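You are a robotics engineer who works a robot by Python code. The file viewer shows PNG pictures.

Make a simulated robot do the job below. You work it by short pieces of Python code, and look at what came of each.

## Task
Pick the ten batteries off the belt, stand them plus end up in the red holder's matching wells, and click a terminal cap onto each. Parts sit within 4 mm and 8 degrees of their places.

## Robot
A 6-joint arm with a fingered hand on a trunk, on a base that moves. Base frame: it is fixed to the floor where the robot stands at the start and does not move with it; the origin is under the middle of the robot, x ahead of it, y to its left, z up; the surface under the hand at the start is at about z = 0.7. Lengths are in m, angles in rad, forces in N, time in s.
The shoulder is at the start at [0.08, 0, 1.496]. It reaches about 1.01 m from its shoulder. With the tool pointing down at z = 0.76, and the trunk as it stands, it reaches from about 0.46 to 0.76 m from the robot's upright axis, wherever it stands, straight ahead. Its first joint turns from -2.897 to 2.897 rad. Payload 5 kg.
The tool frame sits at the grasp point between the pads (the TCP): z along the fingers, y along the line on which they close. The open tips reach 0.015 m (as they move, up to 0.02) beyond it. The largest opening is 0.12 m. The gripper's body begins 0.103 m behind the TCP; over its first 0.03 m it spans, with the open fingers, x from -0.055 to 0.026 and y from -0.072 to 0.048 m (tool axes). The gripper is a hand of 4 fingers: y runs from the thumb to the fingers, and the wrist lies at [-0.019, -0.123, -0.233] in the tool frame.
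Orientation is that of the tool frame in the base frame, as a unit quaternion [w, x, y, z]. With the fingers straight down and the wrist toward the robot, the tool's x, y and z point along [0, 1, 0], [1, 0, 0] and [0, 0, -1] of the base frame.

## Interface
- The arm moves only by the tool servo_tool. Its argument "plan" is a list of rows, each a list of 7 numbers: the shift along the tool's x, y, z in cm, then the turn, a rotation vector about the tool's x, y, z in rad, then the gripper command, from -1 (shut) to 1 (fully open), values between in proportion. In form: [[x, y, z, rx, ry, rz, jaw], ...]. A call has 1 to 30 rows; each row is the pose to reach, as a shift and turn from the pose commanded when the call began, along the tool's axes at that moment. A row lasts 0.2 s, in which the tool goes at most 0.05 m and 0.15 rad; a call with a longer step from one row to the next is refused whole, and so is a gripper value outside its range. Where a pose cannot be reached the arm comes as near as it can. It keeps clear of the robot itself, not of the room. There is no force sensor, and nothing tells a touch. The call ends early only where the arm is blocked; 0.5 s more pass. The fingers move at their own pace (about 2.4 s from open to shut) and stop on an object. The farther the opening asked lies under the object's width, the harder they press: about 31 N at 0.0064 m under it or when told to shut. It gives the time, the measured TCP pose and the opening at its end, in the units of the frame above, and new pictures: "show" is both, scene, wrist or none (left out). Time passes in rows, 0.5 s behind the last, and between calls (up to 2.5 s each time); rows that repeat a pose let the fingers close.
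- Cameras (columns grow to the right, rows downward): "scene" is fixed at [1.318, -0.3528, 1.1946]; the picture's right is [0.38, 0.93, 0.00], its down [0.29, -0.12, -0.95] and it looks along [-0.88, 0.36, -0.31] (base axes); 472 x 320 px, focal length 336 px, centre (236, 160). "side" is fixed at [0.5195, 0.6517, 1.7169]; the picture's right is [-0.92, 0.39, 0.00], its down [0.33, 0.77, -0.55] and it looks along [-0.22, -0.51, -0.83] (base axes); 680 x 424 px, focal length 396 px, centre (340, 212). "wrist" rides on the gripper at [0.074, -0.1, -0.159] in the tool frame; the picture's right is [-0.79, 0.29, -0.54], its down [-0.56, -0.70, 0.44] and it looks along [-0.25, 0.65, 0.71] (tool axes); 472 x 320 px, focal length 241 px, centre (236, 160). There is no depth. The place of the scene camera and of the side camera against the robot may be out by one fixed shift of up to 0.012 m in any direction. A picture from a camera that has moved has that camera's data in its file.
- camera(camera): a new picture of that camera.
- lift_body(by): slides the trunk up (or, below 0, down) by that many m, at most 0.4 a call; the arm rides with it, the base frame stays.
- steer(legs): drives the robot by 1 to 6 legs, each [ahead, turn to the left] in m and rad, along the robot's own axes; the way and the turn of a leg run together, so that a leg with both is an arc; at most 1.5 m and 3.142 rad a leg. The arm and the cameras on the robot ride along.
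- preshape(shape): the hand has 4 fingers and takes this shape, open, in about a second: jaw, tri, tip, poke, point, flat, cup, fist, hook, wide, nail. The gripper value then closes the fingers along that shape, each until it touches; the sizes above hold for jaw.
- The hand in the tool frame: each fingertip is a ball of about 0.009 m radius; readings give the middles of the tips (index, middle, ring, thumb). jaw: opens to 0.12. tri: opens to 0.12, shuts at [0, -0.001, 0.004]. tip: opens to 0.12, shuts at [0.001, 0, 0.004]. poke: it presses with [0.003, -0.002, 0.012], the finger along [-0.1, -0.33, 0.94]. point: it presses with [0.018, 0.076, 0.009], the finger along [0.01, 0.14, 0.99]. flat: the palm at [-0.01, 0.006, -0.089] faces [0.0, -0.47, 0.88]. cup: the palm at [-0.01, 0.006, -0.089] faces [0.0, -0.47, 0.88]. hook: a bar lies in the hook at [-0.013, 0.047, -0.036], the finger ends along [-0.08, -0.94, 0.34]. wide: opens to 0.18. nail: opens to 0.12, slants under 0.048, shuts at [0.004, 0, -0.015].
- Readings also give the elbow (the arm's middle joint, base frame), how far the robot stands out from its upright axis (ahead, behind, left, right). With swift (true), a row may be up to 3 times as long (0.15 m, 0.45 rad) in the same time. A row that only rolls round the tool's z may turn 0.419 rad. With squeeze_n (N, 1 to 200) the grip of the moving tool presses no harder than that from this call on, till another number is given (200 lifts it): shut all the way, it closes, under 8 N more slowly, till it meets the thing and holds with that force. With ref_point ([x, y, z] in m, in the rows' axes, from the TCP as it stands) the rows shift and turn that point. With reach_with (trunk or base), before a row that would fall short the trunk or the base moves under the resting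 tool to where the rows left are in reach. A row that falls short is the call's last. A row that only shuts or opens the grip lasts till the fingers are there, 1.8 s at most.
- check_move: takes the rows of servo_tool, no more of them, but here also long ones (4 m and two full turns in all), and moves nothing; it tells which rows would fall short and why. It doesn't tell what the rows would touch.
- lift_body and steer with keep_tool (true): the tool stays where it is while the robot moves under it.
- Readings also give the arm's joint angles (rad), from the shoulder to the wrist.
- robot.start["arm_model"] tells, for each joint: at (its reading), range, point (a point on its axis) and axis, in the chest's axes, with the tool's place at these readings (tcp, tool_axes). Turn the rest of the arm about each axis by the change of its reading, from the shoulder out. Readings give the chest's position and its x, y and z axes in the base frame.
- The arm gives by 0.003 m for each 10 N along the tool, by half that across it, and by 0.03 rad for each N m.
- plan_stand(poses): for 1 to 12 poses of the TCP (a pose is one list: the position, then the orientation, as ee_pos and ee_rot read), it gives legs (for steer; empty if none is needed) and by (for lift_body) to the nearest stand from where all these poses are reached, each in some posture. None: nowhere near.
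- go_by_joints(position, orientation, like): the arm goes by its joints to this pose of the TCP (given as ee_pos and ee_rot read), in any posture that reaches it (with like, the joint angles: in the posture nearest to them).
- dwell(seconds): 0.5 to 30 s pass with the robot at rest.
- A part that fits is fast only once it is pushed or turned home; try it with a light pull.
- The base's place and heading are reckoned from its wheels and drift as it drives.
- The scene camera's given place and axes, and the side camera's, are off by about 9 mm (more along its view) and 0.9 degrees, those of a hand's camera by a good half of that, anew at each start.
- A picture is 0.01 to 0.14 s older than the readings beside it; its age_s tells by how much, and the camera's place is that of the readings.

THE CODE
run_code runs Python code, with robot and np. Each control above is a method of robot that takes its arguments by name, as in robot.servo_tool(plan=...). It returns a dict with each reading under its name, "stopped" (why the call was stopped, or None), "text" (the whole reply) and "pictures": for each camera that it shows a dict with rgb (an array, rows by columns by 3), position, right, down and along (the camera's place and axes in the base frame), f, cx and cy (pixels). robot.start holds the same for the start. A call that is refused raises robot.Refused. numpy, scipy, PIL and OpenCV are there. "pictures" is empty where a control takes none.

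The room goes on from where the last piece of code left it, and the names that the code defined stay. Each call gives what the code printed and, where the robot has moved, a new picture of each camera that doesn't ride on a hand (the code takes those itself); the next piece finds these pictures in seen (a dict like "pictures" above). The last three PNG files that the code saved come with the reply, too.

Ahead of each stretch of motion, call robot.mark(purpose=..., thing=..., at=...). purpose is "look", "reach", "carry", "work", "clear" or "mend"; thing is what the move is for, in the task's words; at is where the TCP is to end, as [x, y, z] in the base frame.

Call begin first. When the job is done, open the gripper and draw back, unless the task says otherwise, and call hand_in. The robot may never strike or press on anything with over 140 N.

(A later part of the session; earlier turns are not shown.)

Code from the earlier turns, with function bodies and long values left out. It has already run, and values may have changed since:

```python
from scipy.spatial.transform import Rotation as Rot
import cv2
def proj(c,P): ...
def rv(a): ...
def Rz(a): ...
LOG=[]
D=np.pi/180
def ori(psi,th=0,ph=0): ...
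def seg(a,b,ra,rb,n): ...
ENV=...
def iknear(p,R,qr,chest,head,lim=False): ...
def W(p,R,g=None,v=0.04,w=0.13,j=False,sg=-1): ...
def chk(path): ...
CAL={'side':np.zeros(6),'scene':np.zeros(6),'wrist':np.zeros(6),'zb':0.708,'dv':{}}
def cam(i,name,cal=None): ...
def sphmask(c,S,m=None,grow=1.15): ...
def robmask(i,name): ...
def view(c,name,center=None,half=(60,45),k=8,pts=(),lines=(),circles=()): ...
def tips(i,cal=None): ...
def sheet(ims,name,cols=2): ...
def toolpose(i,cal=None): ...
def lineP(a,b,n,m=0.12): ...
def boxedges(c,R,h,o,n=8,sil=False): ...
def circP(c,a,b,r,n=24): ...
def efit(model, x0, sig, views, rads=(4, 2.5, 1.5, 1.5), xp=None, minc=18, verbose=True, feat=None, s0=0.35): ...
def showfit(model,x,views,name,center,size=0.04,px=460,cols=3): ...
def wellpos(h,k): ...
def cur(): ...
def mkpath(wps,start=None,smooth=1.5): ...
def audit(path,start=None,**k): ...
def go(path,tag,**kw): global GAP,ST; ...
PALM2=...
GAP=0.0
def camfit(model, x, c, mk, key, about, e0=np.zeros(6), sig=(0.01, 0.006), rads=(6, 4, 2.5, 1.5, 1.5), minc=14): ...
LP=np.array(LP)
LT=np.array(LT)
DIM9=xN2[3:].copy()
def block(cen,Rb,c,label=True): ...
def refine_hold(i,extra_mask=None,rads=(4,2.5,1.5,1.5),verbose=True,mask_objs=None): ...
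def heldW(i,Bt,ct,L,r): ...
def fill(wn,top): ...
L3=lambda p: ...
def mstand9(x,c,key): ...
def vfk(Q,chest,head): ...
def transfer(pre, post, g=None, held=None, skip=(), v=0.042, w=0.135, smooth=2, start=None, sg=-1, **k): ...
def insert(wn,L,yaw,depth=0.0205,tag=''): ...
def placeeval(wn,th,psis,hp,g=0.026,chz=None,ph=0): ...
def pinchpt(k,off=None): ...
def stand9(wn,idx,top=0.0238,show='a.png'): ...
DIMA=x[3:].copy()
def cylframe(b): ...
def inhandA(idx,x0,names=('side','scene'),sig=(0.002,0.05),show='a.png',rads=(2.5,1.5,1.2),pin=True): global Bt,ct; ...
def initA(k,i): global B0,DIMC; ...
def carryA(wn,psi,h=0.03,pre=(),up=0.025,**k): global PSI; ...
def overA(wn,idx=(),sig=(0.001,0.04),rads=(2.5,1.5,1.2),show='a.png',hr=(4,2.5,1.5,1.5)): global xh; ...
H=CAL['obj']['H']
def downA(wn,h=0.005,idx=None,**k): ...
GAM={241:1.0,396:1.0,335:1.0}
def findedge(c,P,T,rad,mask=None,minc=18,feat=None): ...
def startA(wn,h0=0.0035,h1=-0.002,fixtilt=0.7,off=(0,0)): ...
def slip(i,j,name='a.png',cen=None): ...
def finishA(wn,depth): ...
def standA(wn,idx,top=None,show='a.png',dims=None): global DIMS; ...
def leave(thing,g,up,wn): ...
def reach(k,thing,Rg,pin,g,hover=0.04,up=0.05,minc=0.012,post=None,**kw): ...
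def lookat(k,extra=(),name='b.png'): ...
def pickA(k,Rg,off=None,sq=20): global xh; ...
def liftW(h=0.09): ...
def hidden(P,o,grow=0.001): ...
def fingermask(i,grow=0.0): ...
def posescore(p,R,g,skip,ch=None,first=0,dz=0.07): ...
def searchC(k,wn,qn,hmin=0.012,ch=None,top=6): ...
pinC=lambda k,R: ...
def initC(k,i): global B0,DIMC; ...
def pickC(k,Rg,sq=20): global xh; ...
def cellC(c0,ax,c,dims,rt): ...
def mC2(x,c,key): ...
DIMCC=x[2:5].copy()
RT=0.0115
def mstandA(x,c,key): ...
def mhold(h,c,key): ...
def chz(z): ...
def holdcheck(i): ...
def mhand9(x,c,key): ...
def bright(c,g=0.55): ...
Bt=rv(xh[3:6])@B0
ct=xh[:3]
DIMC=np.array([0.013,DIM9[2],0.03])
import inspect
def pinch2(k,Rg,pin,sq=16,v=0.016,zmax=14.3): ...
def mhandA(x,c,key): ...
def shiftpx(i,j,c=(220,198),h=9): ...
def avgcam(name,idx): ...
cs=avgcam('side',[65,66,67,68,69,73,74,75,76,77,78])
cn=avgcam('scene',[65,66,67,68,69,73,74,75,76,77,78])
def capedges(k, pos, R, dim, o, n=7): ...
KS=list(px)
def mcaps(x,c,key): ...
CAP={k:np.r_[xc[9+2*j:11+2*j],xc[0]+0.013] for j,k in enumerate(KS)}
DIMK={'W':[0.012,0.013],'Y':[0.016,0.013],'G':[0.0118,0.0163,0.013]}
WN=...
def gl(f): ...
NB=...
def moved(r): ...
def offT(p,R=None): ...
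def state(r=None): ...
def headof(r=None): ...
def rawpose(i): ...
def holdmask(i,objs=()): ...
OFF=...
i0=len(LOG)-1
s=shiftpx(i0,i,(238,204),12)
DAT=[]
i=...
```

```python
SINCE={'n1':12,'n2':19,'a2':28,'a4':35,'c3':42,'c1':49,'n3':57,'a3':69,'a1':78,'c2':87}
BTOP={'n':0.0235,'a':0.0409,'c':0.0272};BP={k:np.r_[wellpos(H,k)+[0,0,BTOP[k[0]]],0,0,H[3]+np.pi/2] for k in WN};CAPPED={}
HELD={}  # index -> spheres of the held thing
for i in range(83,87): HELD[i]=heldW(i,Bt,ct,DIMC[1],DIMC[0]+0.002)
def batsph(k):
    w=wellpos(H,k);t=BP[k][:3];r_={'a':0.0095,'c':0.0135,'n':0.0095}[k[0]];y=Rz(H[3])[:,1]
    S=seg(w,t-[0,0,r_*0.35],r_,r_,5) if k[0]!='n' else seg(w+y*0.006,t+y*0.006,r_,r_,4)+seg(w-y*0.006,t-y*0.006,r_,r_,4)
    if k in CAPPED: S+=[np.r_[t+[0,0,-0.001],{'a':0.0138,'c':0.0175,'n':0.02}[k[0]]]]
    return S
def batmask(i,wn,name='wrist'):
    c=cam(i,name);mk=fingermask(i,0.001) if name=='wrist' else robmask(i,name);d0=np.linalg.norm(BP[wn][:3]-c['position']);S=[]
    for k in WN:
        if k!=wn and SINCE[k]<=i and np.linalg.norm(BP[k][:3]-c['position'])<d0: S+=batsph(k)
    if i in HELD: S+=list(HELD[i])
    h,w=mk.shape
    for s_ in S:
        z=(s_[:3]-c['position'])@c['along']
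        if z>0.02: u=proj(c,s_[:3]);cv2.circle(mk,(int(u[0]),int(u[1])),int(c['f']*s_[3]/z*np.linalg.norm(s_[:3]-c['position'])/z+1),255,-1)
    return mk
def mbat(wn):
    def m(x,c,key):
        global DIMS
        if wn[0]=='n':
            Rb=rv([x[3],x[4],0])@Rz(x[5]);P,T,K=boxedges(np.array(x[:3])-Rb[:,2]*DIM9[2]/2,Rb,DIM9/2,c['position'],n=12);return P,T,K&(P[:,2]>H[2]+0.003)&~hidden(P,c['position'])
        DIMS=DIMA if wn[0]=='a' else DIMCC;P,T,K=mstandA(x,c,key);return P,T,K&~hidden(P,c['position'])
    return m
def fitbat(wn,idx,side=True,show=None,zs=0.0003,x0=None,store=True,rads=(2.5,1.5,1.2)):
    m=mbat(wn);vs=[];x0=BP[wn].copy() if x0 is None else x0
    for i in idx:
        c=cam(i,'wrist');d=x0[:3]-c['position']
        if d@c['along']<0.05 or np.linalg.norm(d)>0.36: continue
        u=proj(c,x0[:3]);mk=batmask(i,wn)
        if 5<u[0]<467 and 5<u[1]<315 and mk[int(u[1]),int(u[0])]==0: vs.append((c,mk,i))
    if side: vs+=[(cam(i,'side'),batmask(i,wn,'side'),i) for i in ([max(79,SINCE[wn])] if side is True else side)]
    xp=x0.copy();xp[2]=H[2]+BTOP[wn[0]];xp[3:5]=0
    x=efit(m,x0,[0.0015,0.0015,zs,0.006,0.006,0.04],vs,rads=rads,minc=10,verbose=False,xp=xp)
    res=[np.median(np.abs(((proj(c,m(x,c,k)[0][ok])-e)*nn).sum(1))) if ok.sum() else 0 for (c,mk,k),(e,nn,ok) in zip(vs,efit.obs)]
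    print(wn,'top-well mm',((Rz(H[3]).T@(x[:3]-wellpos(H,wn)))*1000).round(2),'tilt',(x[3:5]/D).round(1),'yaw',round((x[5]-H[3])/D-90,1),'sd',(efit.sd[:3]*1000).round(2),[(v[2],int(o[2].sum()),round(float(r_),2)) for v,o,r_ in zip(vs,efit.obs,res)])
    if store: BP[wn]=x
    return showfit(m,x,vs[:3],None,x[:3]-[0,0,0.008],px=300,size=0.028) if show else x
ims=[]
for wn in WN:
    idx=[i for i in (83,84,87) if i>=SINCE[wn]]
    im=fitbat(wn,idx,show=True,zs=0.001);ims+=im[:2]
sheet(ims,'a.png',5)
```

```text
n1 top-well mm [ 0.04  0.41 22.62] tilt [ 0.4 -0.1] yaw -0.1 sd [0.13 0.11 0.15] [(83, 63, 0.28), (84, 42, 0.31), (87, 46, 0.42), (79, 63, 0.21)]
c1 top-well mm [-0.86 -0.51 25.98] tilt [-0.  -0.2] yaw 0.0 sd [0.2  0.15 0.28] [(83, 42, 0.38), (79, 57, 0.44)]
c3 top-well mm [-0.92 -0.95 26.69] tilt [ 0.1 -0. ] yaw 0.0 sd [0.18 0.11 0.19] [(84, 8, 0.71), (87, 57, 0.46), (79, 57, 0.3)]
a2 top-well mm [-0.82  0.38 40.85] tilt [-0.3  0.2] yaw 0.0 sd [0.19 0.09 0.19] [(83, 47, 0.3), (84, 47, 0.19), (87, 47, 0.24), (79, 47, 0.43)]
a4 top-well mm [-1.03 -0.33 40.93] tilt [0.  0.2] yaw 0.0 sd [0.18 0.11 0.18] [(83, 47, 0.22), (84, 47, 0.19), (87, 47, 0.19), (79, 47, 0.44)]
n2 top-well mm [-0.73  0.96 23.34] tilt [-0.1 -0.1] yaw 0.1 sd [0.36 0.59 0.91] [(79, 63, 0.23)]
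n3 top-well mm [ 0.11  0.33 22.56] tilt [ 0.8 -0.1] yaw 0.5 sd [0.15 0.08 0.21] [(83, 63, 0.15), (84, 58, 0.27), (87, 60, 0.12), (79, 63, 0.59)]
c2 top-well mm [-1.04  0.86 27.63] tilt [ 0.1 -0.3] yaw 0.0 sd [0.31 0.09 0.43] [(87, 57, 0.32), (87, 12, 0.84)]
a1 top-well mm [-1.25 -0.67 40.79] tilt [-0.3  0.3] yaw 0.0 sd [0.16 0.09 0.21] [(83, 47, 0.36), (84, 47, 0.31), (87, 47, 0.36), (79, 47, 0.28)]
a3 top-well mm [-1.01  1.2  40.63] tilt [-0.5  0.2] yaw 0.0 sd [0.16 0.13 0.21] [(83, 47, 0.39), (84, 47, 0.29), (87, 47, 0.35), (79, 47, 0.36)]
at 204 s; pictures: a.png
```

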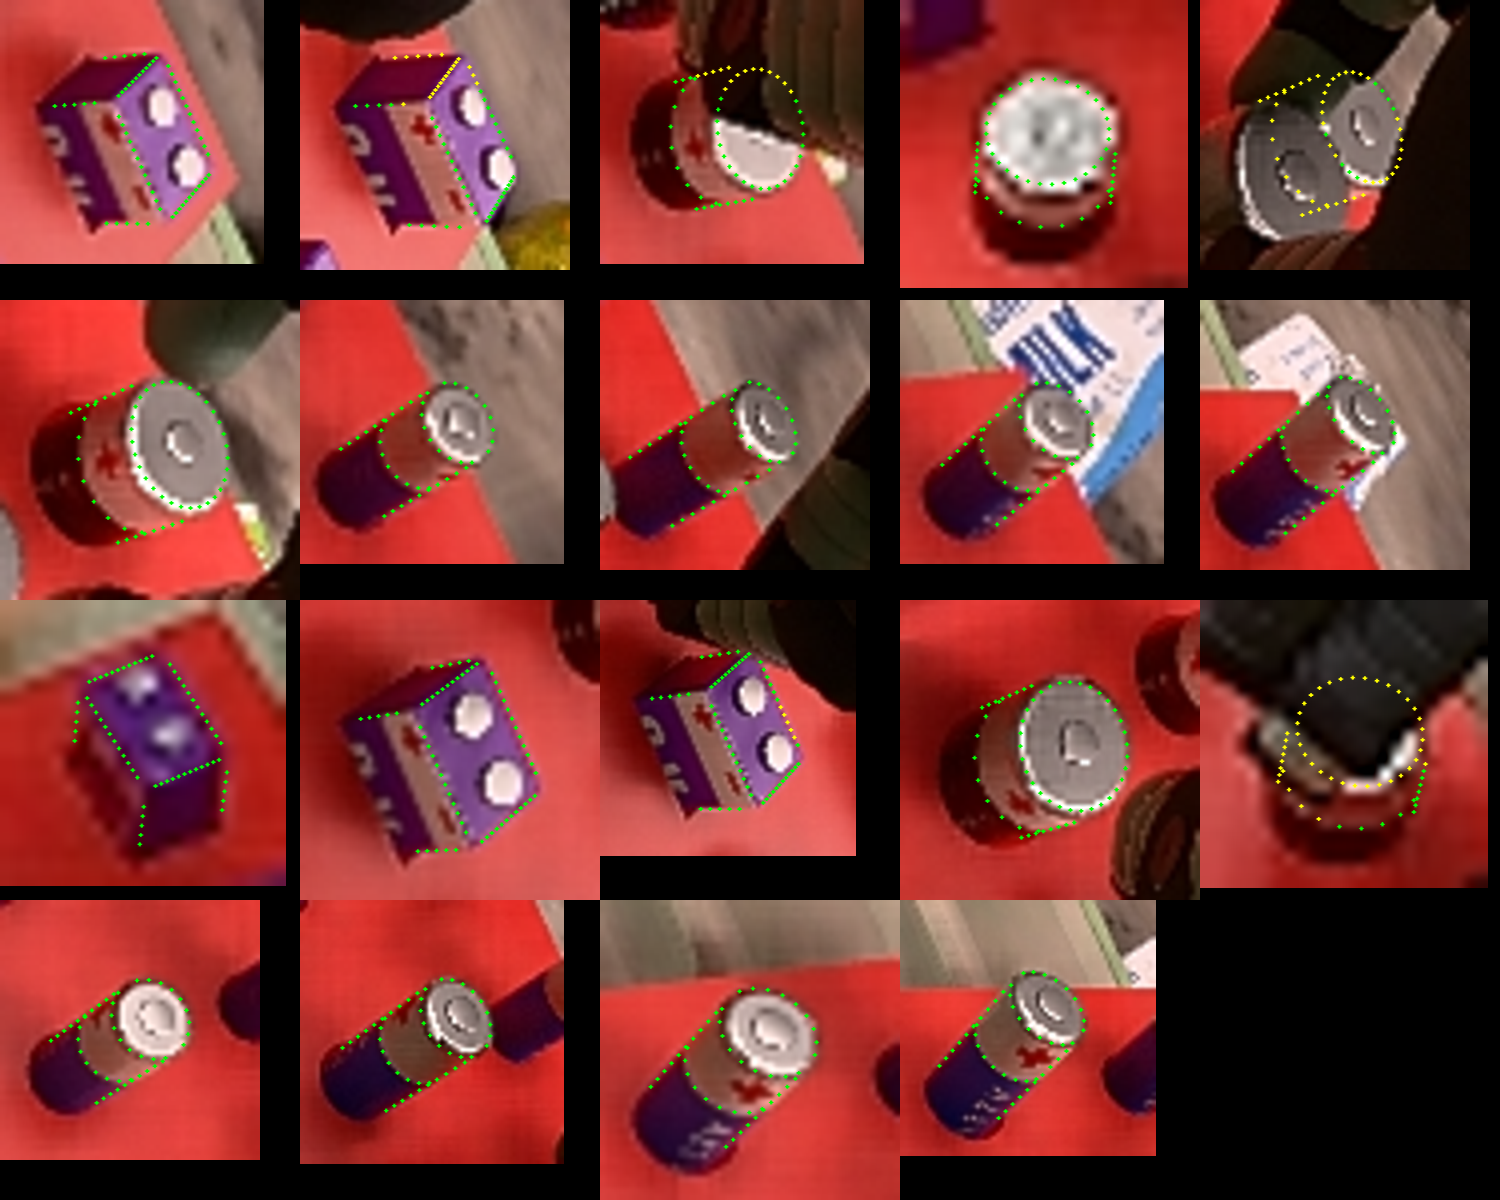

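```python
outs=[i for i in range(len(LOG)) if LOG[i]['tag'].endswith('out') and 'hob' in LOG[i]];print(outs)
for i in outs:
    c=cam(i,'wrist');print(i,LOG[i]['tag'],(c['position']-H[:3]).round(2))
for wn in ('a2','a4','c3','c1','n1','n2','n3','a1','a3'):
    for i in outs:
        if i>=SINCE[wn] and i not in (69,):
            try: fitbat(wn,[i],side=False,store=False,zs=0.00005)
            except Exception as e_: pass
```

```text
[12, 19, 28, 35, 42, 49, 57, 69, 78, 87]
12 N1out [-0.13 -0.21  0.04]
19 N2out [-0.18 -0.22  0.08]
28 a2out [-0.15 -0.05  0.07]
35 a4out [-0.15  0.02  0.02]
42 c3out [-0.03 -0.07  0.24]
49 c1out [-0.1   0.01  0.19]
57 n3out [-0.19 -0.16  0.02]
69 a3out [-0.2   0.02 -0.  ]
78 a1out [-0.16  0.05  0.22]
87 c2out [-0.16  0.01  0.21]
a2 top-well mm [-1.93 -0.6  40.89] tilt [0.2 0.2] yaw 0.0 sd [0.41 0.27 0.05] [(28, 47, 0.31)]
a2 top-well mm [-1.4  -0.01 40.89] tilt [ 0. -0.] yaw 0.0 sd [0.87 0.21 0.04] [(35, 38, 0.28)]
a2 top-well mm [-1.18 -0.35 40.9 ] tilt [-0.1  0. ] yaw 0.0 sd [0.15 0.18 0.05] [(42, 47, 0.57)]
a2 top-well mm [-1.43  0.03 40.9 ] tilt [-0.1  0.1] yaw 0.0 sd [0.16 0.12 0.05] [(49, 47, 0.36)]
a2 top-well mm [-1.84 -1.08 40.9 ] tilt [-0.  0.] yaw 0.0 sd [0.94 0.95 0.05] [(57, 38, 0.35)]
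a2 top-well mm [-0.46  0.28 40.9 ] tilt [-0.1  0.1] yaw 0.0 sd [0.22 0.12 0.05] [(78, 42, 0.37)]
a2 top-well mm [-0.73  0.34 40.9 ] tilt [-0.   0.1] yaw 0.0 sd [0.2  0.13 0.05] [(87, 47, 0.25)]
a4 top-well mm [-2.05 -0.94 40.88] tilt [-0.1 -0.1] yaw 0.0 sd [0.89 0.46 0.04] [(35, 38, 0.37)]
a4 top-well mm [-1.11 -0.43 40.9 ] tilt [-0.2  0.1] yaw 0.0 sd [0.13 0.17 0.05] [(42, 47, 0.22)]
a4 top-well mm [-1.08 -0.01 40.9 ] tilt [-0.2  0.1] yaw 0.0 sd [0.14 0.11 0.05] [(49, 47, 0.51)]
a4 top-well mm [-1.24 -0.25 40.89] tilt [ 0. -0.] yaw 0.0 sd [0.88 1.14 0.05] [(57, 38, 0.37)]
a4 top-well mm [-1.05 -0.09 40.9 ] tilt [-0.1  0.1] yaw 0.0 sd [0.18 0.12 0.05] [(78, 47, 0.31)]
a4 top-well mm [-1.1  -0.33 40.9 ] tilt [-0.   0.2] yaw 0.0 sd [0.18 0.12 0.05] [(87, 47, 0.18)]
c3 top-well mm [-1.72 -0.93 27.2 ] tilt [-0.1 -0.3] yaw 0.0 sd [0.13 0.09 0.05] [(49, 57, 0.47)]
c3 top-well mm [-2.   -0.52 27.2 ] tilt [ 0.  -0.1] yaw 0.0 sd [0.37 0.15 0.05] [(78, 19, 0.24)]
c3 top-well mm [-1.52 -0.83 27.2 ] tilt [ 0.1 -0.2] yaw 0.0 sd [0.19 0.12 0.05] [(87, 57, 0.53)]
c1 top-well mm [-1.75  0.36 27.2 ] tilt [ 0.1 -0.3] yaw 0.0 sd [0.11 0.09 0.05] [(49, 57, 0.19)]
c1 top-well mm [-0.66  0.5  27.22] tilt [-0.1  0.2] yaw 0.0 sd [1.36 0.61 0.05] [(57, 14, 0.37)]
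n1 top-well mm [ 2.08  1.63 23.54] tilt [-0.3  0.2] yaw 0.5 sd [0.59 0.37 0.05] [(12, 63, 0.39)]
n1 top-well mm [-0.57  0.29 23.5 ] tilt [0.  0.1] yaw 0.2 sd [0.37 0.21 0.05] [(19, 58, 0.21)]
n1 top-well mm [-0.77  1.48 23.5 ] tilt [0. 0.] yaw 0.3 sd [0.18 0.17 0.05] [(49, 35, 0.47)]
n1 top-well mm [-0.6   1.36 23.5 ] tilt [ 0.1 -0. ] yaw 2.2 sd [0.17 0.13 0.05] [(87, 46, 0.31)]
n2 top-well mm [-1.3  -0.33 23.5 ] tilt [0.5 0.4] yaw 2.0 sd [0.25 0.2  0.05] [(19, 63, 0.26)]
n2 top-well mm [-1.58 -0.26 23.5 ] tilt [0.3 0. ] yaw -2.5 sd [0.12 0.13 0.05] [(49, 36, 0.39)]
n2 top-well mm [-3.08 -0.53 23.46] tilt [0.1 0. ] yaw 1.0 sd [0.81 0.22 0.04] [(57, 39, 0.13)]
n3 top-well mm [-0.59  0.36 23.49] tilt [ 0.1 -0.2] yaw 0.6 sd [0.84 0.52 0.05] [(57, 39, 0.23)]
n3 top-well mm [-0.48  0.75 23.5 ] tilt [ 0.4 -0. ] yaw 0.5 sd [0.1  0.08 0.05] [(87, 60, 0.18)]
a1 top-well mm [-1.45 -0.67 40.9 ] tilt [-0.1  0.1] yaw 0.0 sd [0.16 0.13 0.05] [(87, 47, 0.41)]
a3 top-well mm [-1.28  1.09 40.9 ] tilt [-0.3  0. ] yaw 0.0 sd [0.15 0.12 0.05] [(78, 47, 0.43)]
a3 top-well mm [-1.41  0.92 40.9 ] tilt [-0.2  0. ] yaw 0.0 sd [0.14 0.14 0.05] [(87, 47, 0.3)]
at 204 s; pictures: none, as the robot has not moved
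```

```python
BTOP={'n':0.0228,'a':0.0408,'c':0.0267}
for wn in WN: fitbat(wn,[i for i in (42,49,78,83,84,87) if i>=SINCE[wn]],zs=0.0002)
ENV.pop('C3',None);ZT=0.905;ONTRAY=set(KS);CYAW={k:H[3] for k in KS};OPEN={'W':0.034,'Y':0.042,'G':0.033}
_cur=cur
def cur():
    p,R,ch,q=_cur();d=LOG[-1];lam=d.get('lam',0)
    if lam and 'tgt' in d:
        pt,Rt,_=d['tgt'];e=pt-p
        if np.linalg.norm(e)<0.003: p=p+lam*e;R=rv(lam*Rot.from_matrix(Rt@R.T).as_rotvec())@R
    return p,R,ch,q
def mtray(x,c,key,ks=None):
    out=[capedges(k[0],CAP[k],Rz(CYAW[k]),DIMK[k[0]],c['position']) for k in (ks or sorted(LOG[key]['on']))]
    return [np.concatenate([o_[m] for o_ in out]) for m in range(3)]
def tipclear(k,psi,g):
    out=[]
    for s_ in(1,-1):
        t=CAP[k][:2]+s_*(g/2+0.0095)*np.array([np.cos(psi*D),np.sin(psi*D)])
        for j in ONTRAY-{k}:
            d=(Rz(H[3]).T@np.r_[t-CAP[j][:2],0])[:2]
            out.append((round(float((np.linalg.norm(np.maximum(np.abs(d)-DIMK['G'][:2],0)) if j[0]=='G' else np.linalg.norm(d)-DIMK[j[0]][0])-0.009),4),j))
    return min(out) if out else None
def cappin(k,h=0.0122): return np.r_[CAP[k][:2],ZT+h]
PINC=np.array([0.0004,-0.0006,0.0038])
def captcp(k,Rg,h=0.0122): return cappin(k,h)-Rg@PINC
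NAME={'W':'white terminal cap','Y':'yellow terminal cap','G':'green terminal cap'}
def reachcap(k,Rg,hover=0.028,pre=(),up=0.03,**kw):
    g=OPEN[k[0]];pg=captcp(k,Rg);print('tip room',tipclear(k,np.arctan2(Rg[1,1],Rg[0,1])/D,g))
    pb=transfer(list(pre),[W(pg+[0,0,hover+up],Rg),W(pg+[0,0,hover],Rg,v=0.025)],g=g,**kw);Q,wst=audit(pb);ok=chk(pb)
    if not ok or min([v[0] for v in wst.values()])<0.008: print('NOT RUN');return pb
    robot.mark(purpose='reach',thing=NAME[k[0]],at=L3(pg));d=go(pb,k+'a');d['on']=set(ONTRAY);d['lam']=0.2
Rg=ori(40,-10,-2.7);pb=reachcap('Y3',Rg)
i=len(LOG)-1;c=cam(i,'wrist');P,T,K=mtray(0,c,i);view(c,'a.png',None,k=3,pts=P[K])
```

```text
n1 top-well mm [-0.01  0.49 22.62] tilt [ 0.4 -0.1] yaw 0.0 sd [0.11 0.1  0.12] [(49, 35, 0.48), (83, 63, 0.29), (84, 42, 0.4), (87, 46, 0.4), (79, 63, 0.22)]
c1 top-well mm [-1.27  0.04 26.62] tilt [-0.  -0.5] yaw 0.0 sd [0.13 0.09 0.15] [(49, 57, 0.23), (83, 42, 0.44), (79, 57, 0.41)]
c3 top-well mm [-1.21 -0.9  26.63] tilt [ 0.  -0.5] yaw 0.0 sd [0.13 0.07 0.14] [(49, 57, 0.45), (78, 19, 0.31), (84, 7, 0.54), (87, 57, 0.47), (79, 57, 0.33)]
a2 top-well mm [-0.79  0.3  40.8 ] tilt [-0.3  0.7] yaw 0.0 sd [0.11 0.07 0.11] [(42, 47, 0.7), (49, 47, 0.42), (78, 41, 0.27), (83, 47, 0.28), (84, 47, 0.17), (87, 47, 0.25), (79, 47, 0.4)]
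a4 top-well mm [-1.01 -0.17 40.82] tilt [-0.3  0.4] yaw 0.0 sd [0.1  0.08 0.1 ] [(42, 47, 0.24), (49, 47, 0.46), (78, 47, 0.32), (83, 47, 0.22), (84, 47, 0.18), (87, 47, 0.19), (79, 47, 0.5)]
n2 top-well mm [-1.27 -0.61 22.82] tilt [ 0.3 -0. ] yaw -2.0 sd [0.11 0.14 0.15] [(49, 38, 0.49), (79, 63, 0.3)]
n3 top-well mm [ 0.01  0.39 22.72] tilt [ 0.8 -0.1] yaw 0.6 sd [0.11 0.07 0.14] [(83, 63, 0.16), (84, 58, 0.25), (87, 60, 0.12), (79, 63, 0.53)]
c2 top-well mm [-0.53  0.81 26.82] tilt [ 0.1 -0.3] yaw 0.0 sd [0.18 0.1  0.19] [(87, 57, 0.34), (87, 12, 0.95)]
a1 top-well mm [-1.26 -0.69 40.8 ] tilt [-0.2  0.3] yaw 0.0 sd [0.13 0.09 0.15] [(83, 47, 0.35), (84, 47, 0.31), (87, 47, 0.38), (79, 47, 0.26)]
a3 top-well mm [-1.06  1.23 40.69] tilt [-0.6  0.3] yaw 0.0 sd [0.12 0.09 0.14] [(78, 47, 0.37), (83, 47, 0.42), (84, 47, 0.25), (87, 47, 0.33), (79, 47, 0.39)]
tip room (0.005, 'G3')
rows 12 q end [ 0.32  0.05  1.84  0.5  -1.38 -1.03] lim margin [2.31 1.2  0.56 2.37 0.54 1.97] min|q6| 1.37 max dq [0.11 0.02 0.05 0.09 0.04 0.1 ]
  close: {('hand', 'tray'): (0.017, 11)}
  check: every row is in reach
# 88 t 207.2 pos [0.2777, -0.0494, 0.9492] gap 0.0406 tips [-0.0002, 0.0303, 0.005] [0.0, -0.0309, 0.0026] q [0.312, 0.061, 0.0, 1.834, 0.497, -1.381, -1.035] chest [-0.2976, -0.0019, 1.5081] stopped None
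  err mm [3.4 0.8 1. ] deg [-0.05  0.05  0.29]
at 207 s; pictures: scene, side, a.png
```

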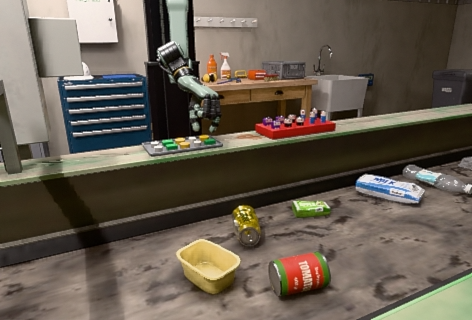

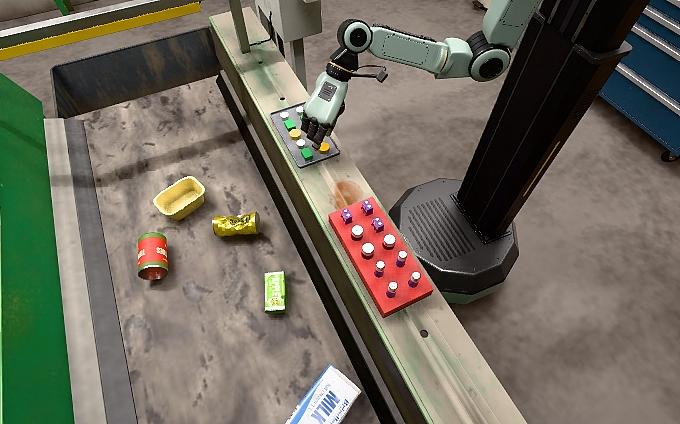

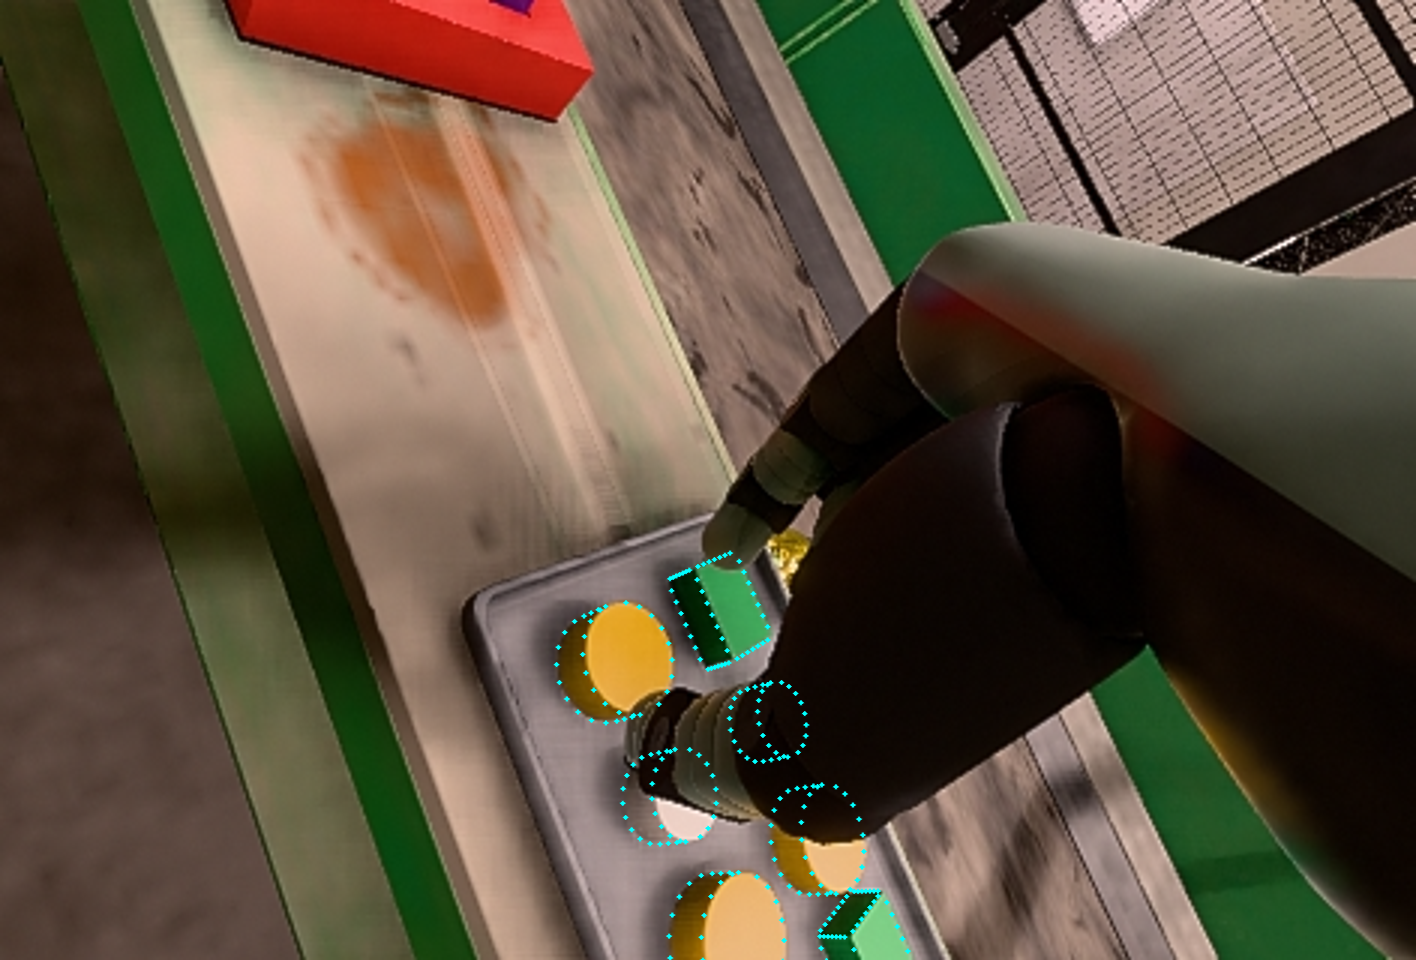

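```python
def traymask(i):
    return fingermask(i,0.0012)
def refine_tray(i,skip=(),rads=(3,2,1.5,1.2)):
    CAL['dv'].pop(i,None);c=cam(i,'wrist');p,R=toolpose(i);mk=traymask(i)
    if i in HELD: mk=sphmask(c,np.array(HELD[i]),mk,grow=1.0)
    ks=sorted(LOG[i]['on']-set(skip))
    e,ob,m2=camfit(lambda x,c_,k_:mtray(x,c_,k_,ks),0,c,mk,i,p,sig=(0.0012,0.0008),rads=rads,minc=12);CAL['dv'][i]=-e
refine_tray(i)
c=cam(i,'wrist');P,T,K=mtray(0,c,i);a=view(c,None,(225,215),(42,36),11);b=view(c,None,(225,215),(42,36),11,pts=P[K]);sheet([a,b],'a.png',2)
def mY(x,c,key): return capedges('Y',x[:3],np.eye(3),x[3:5],c['position'])
for sg in ([0.001,0.001,1e-5,1e-5,1e-5],[0.001,0.001,1e-5,0.001,0.002]):
    x=efit(mY,np.r_[CAP['Y3'],0.016,0.013],sg,[(c,traymask(i),i)],rads=(2,1.5,1.2),minc=10)
print(CAP['Y3'])
```

```text
camfit 88 [ 0.1  0.5 -0.4  0.5 -0.1  0.3] 149 0.22
fit [ 0.2759 -0.0531  0.918   0.016   0.013 ] 
 +- [0.0001 0.0001 0.     0.     0.    ] 
 n,med [(29, 0.27)]
fit [ 0.2762 -0.0532  0.918   0.0156  0.0142] 
 +- [0.0001 0.0001 0.     0.0001 0.0004] 
 n,med [(29, 0.09)]
[ 0.2761 -0.0534  0.918 ]
at 207 s; pictures: a.png
```

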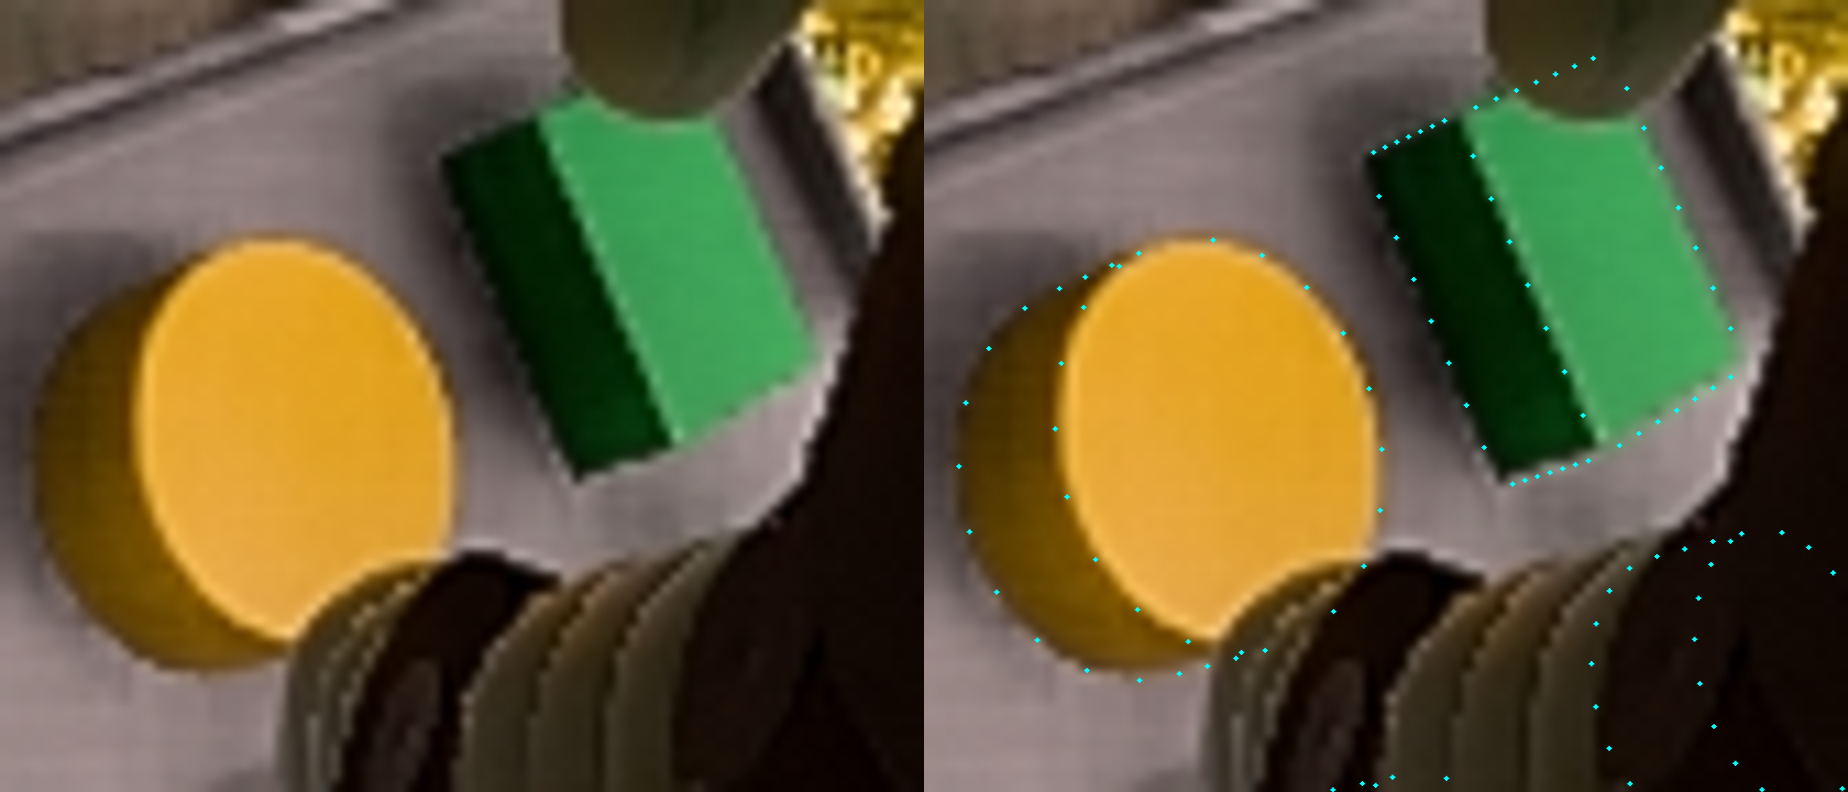

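```python
def capedges(k,pos,R,dim,o,n=8):
    if k=='G': return boxedges(pos-R[:,2]*dim[2]/2,R,[dim[0],dim[1],dim[2]/2],o,n=n)
    ax=R[:,2];r,h=dim;c0=pos-ax*h;v=o-c0;v=v-ax*(v@ax);dv=np.linalg.norm(v);v/=dv;w=np.cross(ax,v);kk=r/dv;P=[];T=[];K=[]
    for sg in(-1,1):
        e=r*(kk*v+sg*np.sqrt(1-kk*kk)*w);p,t=lineP(c0+e,pos+e,4,0.2);P.append(p);T.append(t);K.append(np.ones(4,bool))
    p,t,nr=circP(c0,v,w,r,4*n);P.append(p);T.append(t);K.append(nr@v>0.3)
    p,t,nr=circP(pos,v,w,r,4*n);P.append(p);T.append(t);K.append(np.abs(nr@v-kk)>0.17)
    return np.concatenate(P),np.concatenate(T),np.concatenate(K)
def occcaps(P,o,ks,me,pos=None):
    hid=np.zeros(len(P),bool)
    for k in ks:
        if k==me: continue
        t=CAP[k];d=o-P
        for z in (t[2],t[2]-0.006):
            s=(z-P[:,2])/d[:,2];X=(P+d*s[:,None]-t)@Rz(CYAW[k])
            hid|=(s>0)&(((np.abs(X[:,0])<DIMK['G'][0]+0.001)&(np.abs(X[:,1])<DIMK['G'][1]+0.001)) if k[0]=='G' else(np.hypot(X[:,0],X[:,1])<DIMK[k[0]][0]+0.001))
    return hid
def mtray(x,c,key,ks=None):
    ks=ks or sorted(LOG[key]['on']);out=[]
    for k in ks:
        P,T,K=capedges(k[0],CAP[k],Rz(CYAW[k]),DIMK[k[0]],c['position']);out.append((P,T,K&~occcaps(P,c['position'],ks,k)))
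    return [np.concatenate([o_[m] for o_ in out]) for m in range(3)]
def fittray(idx):
    global ZT
    for i in idx: CAL['dv'].pop(i,None)
    def m(x,c,key):
        dims={'W':[x[2],x[1]],'Y':[x[3],x[1]],'G':[x[4],x[5],x[1]]};out=[];on=KS if key<0 else LOG[key]['on']
        for j,k in enumerate(KS):
            if k not in on: continue
            P,T,K=capedges(k[0],np.r_[x[7+2*j:9+2*j],x[0]],Rz(x[6]),dims[k[0]],c['position'],n=8 if key>=0 else 4);out.append((P,T,K&~occcaps(P,c['position'],on,k)))
        P,T,K=[np.concatenate([o_[m_] for o_ in out]) for m_ in range(3)]
        if key>=0: e=x[27+6*idx.index(key):][:6];p=rawpose(key)[0];R_=rv(e[:3]);P=p+(P-p)@R_.T+e[3:];T=T@R_.T
        return P,T,K
    x0=np.r_[CAP['Y3'][2],DIMK['Y'][1],DIMK['W'][0],DIMK['Y'][0],DIMK['G'][:2],H[3],np.concatenate([CAP[k][:2] for k in KS]),np.zeros(6*len(idx))]
    vs=[(cs,None,-1),(cn,None,-1)]+[(cam(i,'wrist'),traymask(i),i) for i in idx]
    x=efit(m,x0,[0.002]+[0.001]*5+[0.01]+[0.001]*20+([0.001]*3+[0.0007]*3)*len(idx),vs,rads=(1.5,1.2),minc=12,verbose=False)
    print('top,h,rW,rY,a,b',(x[:6]*1000).round(2),'yaw',x[6].round(4),'sd',(efit.sd[:7]*1000).round(2))
    DIMK.update(W=[x[2],x[1]],Y=[x[3],x[1]],G=[x[4],x[5],x[1]]);ZT=x[0]-x[1]
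    for j,k in enumerate(KS): CAP[k]=np.r_[x[7+2*j:9+2*j],x[0]];CYAW[k]=x[6]
    for n_,i in enumerate(idx): CAL['dv'][i]=-x[27+6*n_:][:6];print(i,(CAL['dv'][i]*1000).round(2))
    print([(k,((Rz(H[3]).T@CAP[k])[:2]*1000).round(1).tolist()) for k in KS])
fittray([88])
def m1(k):
    def m(x,c,key): return capedges(k[0],x[:3],Rz(x[3]),x[4:],c['position'],n=12)
    return m
for k in ('Y3','G3','Y2'):
    x=efit(m1(k),np.r_[CAP[k],CYAW[k],DIMK[k[0]]],[0.001,0.001,1e-5,0.03]+[0.001]*len(DIMK[k[0]]),[(cam(88,'wrist'),traymask(88),88)],rads=(1.5,1.2),minc=10,verbose=False);print(k,((x[:3]-CAP[k])*1000).round(2),x[3].round(3),(x[4:]*1000).round(2))
```

```text
top,h,rW,rY,a,b [918.17  13.83  11.97  15.71  11.57  16.13] yaw 0.0577 sd [0.11 0.11 0.1  0.06 0.09 0.15 5.33]
88 [ 0.05 -0.03 -0.11 -0.26  0.02 -0.34]
[('W1', [322.6, -233.6]), ('G1', [322.6, -193.2]), ('Y1', [322.4, -151.9]), ('W3', [322.7, -111.0]), ('G3', [322.6, -70.0]), ('W2', [272.7, -234.0]), ('G2', [272.8, -193.0]), ('Y2', [272.5, -151.8]), ('W4', [272.7, -110.7]), ('Y3', [272.4, -70.0])]
Y3 [0.01 0.05 0.  ] 0.058 [15.58 14.29]
G3 [-0.01  0.02 -0.  ] 0.059 [11.5  16.15 13.87]
Y2 [-0.01 -0.13  0.  ] 0.058 [15.74 14.23]
at 207 s; pictures: none, as the robot has not moved
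```

```python
DIMK.update(W=[0.0118,0.014],Y=[0.0156,0.014],G=[0.0115,0.0161,0.014]);ZT=0.9042
for k in KS: CAP[k][2]=0.9182
def mheld(x,c,key):
    p,R=toolpose(key);Rc=R@BC0@rv(x[3:6]);return capedges(KH[0],p+R@x[:3],Rc,DIMK[KH[0]],c['position'],n=12)
def heldmask(i):
    c=cam(i,'wrist');p,R=toolpose(i);f=np.array(LOG[i]['r']['fingertips']);h=-f[3,1]
    S=np.array(seg(f[3]+[0.0005,0,0],[0.0,-0.024-0.42*(h-0.009),-0.055],0.0092,0.0095,10))
    m=sphmask(c,np.c_[S[:,:3]@R.T+p,S[:,3]-0.001],grow=1.0);cv2.fillPoly(m,[PALM2],255);return m
def fitheld(idx,x0,sig=(0.001,0.05),show='a.png',rads=(2.5,1.5,1.2),xp=None):
    global XH
    vs=[(cam(i,'wrist'),heldmask(i),i) for i in idx];i=idx[-1]
    XH=efit(mheld,x0,[sig[0]]*3+[sig[1]]*2+[sig[1] if KH[0]=='G' else 1e-5],vs,rads=rads,minc=10,verbose=False,xp=xp);p,R=toolpose(i)
    e,nn,ok=efit.obs[-1];res=((proj(vs[-1][0],mheld(XH,vs[-1][0],i)[0][ok])-e)*nn).sum(1)
    f=np.array(LOG[i]['r']['fingertips']);B=BC0@rv(XH[3:6])
    print('  held',(XH[:3]*1000).round(2),(XH[3:]/D).round(1),'sd',(efit.sd[:3]*1000).round(2),(efit.sd[3:]/D).round(1),'n',ok.sum(),np.median(np.abs(res)).round(2),'tips in cap',((f[[0,3]]-XH[:3])@B*1000).round(1).tolist())
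    HELD[i]=capsph(i)
    if show:
        c=vs[-1][0];P,T,K=mheld(XH,c,i);sheet([view(c,None,(230,208),(45,38),9),view(c,None,(230,208),(45,38),9,pts=P[ok])],show,2)
    return XH
def cappose(i=None,pr=None):
    p,R=pr or toolpose(i);return p+R@XH[:3],R@BC0@rv(XH[3:6])
def capsph(i):
    t,Rc=cappose(i);return [np.r_[t-Rc[:,2]*0.007,{'W':0.0145,'Y':0.018,'G':0.0215}[KH[0]]]]
def lowcap(k,Rg,h=0.0124):
    i=len(LOG)-1;pg=captcp(k,Rg,h);pa=mkpath([W(pg+[0,0,0.014],Rg,v=0.012),W(pg,Rg,v=0.006)],smooth=1);assert chk(pa)
    d=go(pa,k+'low');d['on']=set(ONTRAY);d['lam']=0.5;i=len(LOG)-1;refine_tray(i);t=tips(i);Rp_=Rz(np.arctan2(Rg[1,1],Rg[0,1]))
    print('  tips about cap (along, across, over floor)',[((Rp_.T@(a-np.r_[CAP[k][:2],ZT]))*1000).round(1).tolist() for a in t]);return i
def closecap(k,sq=20,dp=(0,0,0)):
    global KH,BC0
    p,R=cur()[:2];dp=np.array(dp);pa=([(p+dp,R,GAP)]*2 if np.abs(dp).max()>0 else [])+[(p+dp,R,0)]
    ONTRAY.discard(k);d=go(pa,k+'grip',squeeze_n=sq);d['on']=set(ONTRAY);d['lam']=0.5;i=len(LOG)-1;KH=k
    if len(ONTRAY)>1: refine_tray(i)
    else: CAL['dv'][i]=CAL['dv'].get(i-1,np.zeros(6))
    p,R=toolpose(i);BC0=R.T@Rz(CYAW[k]);x0=np.r_[R.T@(CAP[k]-p),0,0,0];print('  prior',(x0[:3]*1000).round(2));fitheld([i],x0,sig=(0.001,0.03));return i
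i=lowcap('Y3',Rg);c=cam(i,'wrist');view(c,'a.png',(230,208),(55,45),9,pts=mtray(0,c,i,['Y3'])[0],circles=[(a,0.009) for a in tips(i)])
```

```text
check: every row is in reach
# 89 t 208.4 pos [0.2729, -0.0503, 0.9206] gap 0.0408 tips [-0.0002, 0.0303, 0.005] [0.0, -0.0309, 0.0026] q [0.314, 0.038, 0.0, 1.777, 0.501, -1.309, -1.068] chest [-0.2978, -0.0019, 1.5082] stopped None
  err mm [-1.7 -0.2  1. ] deg [-0.15  0.07 -0.2 ]
  camfit 89 [-1.2 -0.8  0.7 -1.3 -0.  -0.2] 149 0.19
  tips about cap (along, across, over floor) [[30.5, -0.9, 14.0], [-30.7, -0.0, 13.6]]
at 208 s; pictures: scene, side, a.png
```

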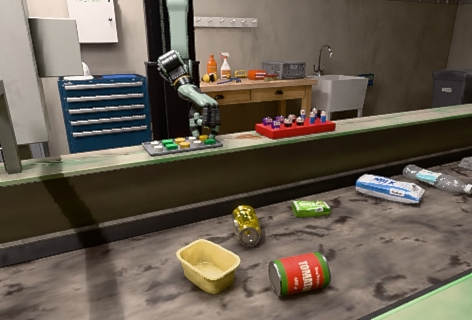

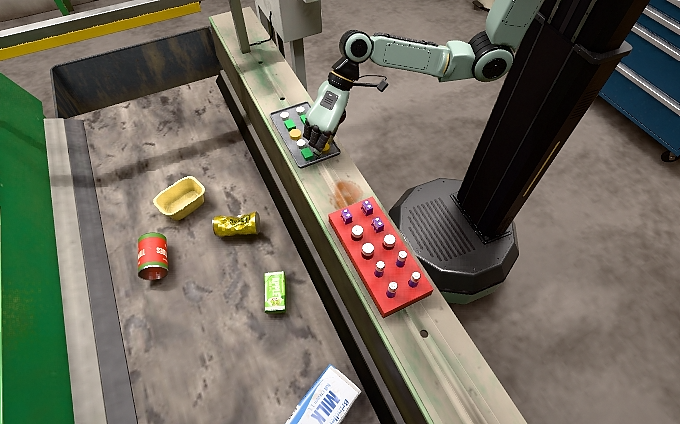

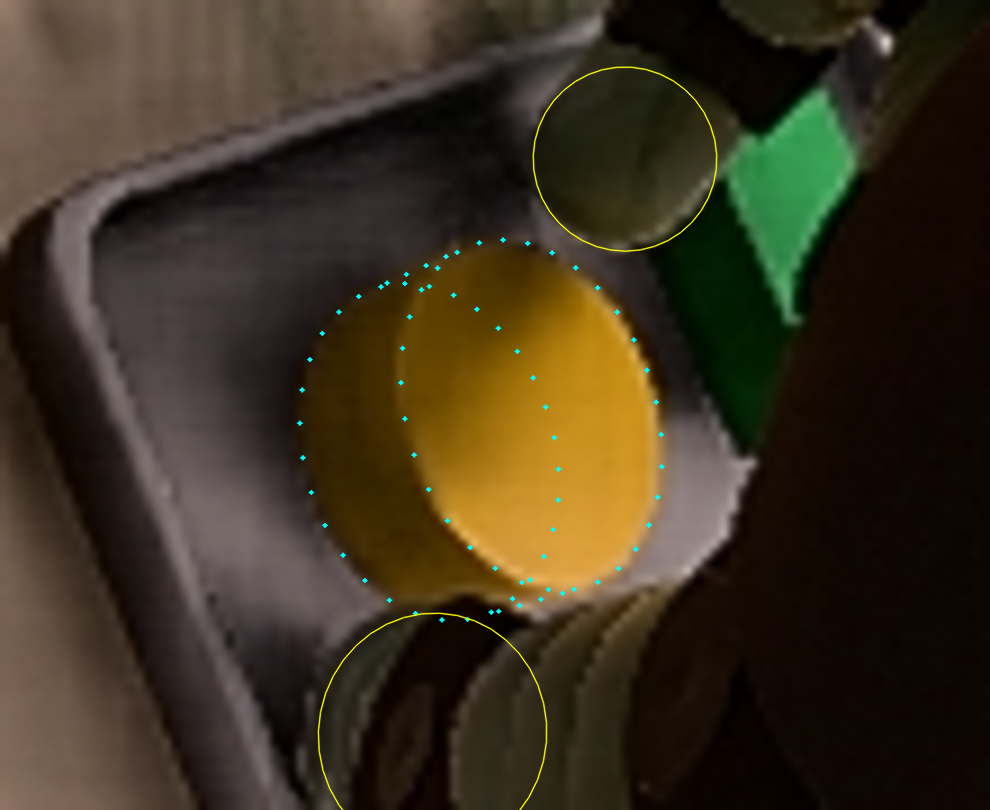

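```python
i=closecap('Y3',sq=20,dp=(0,0,-0.0018));print([round((a[2]-ZT)*1000,1) for a in tips(i)])
```

```text
# 90 t 210.3 pos [0.2726, -0.0504, 0.9201] gap 0.0248 tips [0.0014, 0.0182, 0.0045] [-0.0009, -0.0261, 0.0033] q [0.312, 0.04, 0.0, 1.777, 0.496, -1.309, -1.066] chest [-0.2982, -0.0009, 1.5083] stopped None
  err mm [-1.4 -0.1  2.2] deg [-0.31  0.13 -0.1 ]
  camfit 90 [-0.7 -0.8  0.1 -0.5  0.1  0.4] 113 0.16
  prior [-0.1   0.43  2.98]
  held [-1.17 -2.21  4.19] [-2.   0.6  0. ] sd [0.23 0.4  0.63] [0.8 0.5 0. ] n 44 0.21 tips in cap [[14.9, 14.1, 0.7], [-19.5, -13.9, -0.9]]
[np.float64(13.0), np.float64(12.8)]
at 210 s; pictures: scene, side, a.png
```

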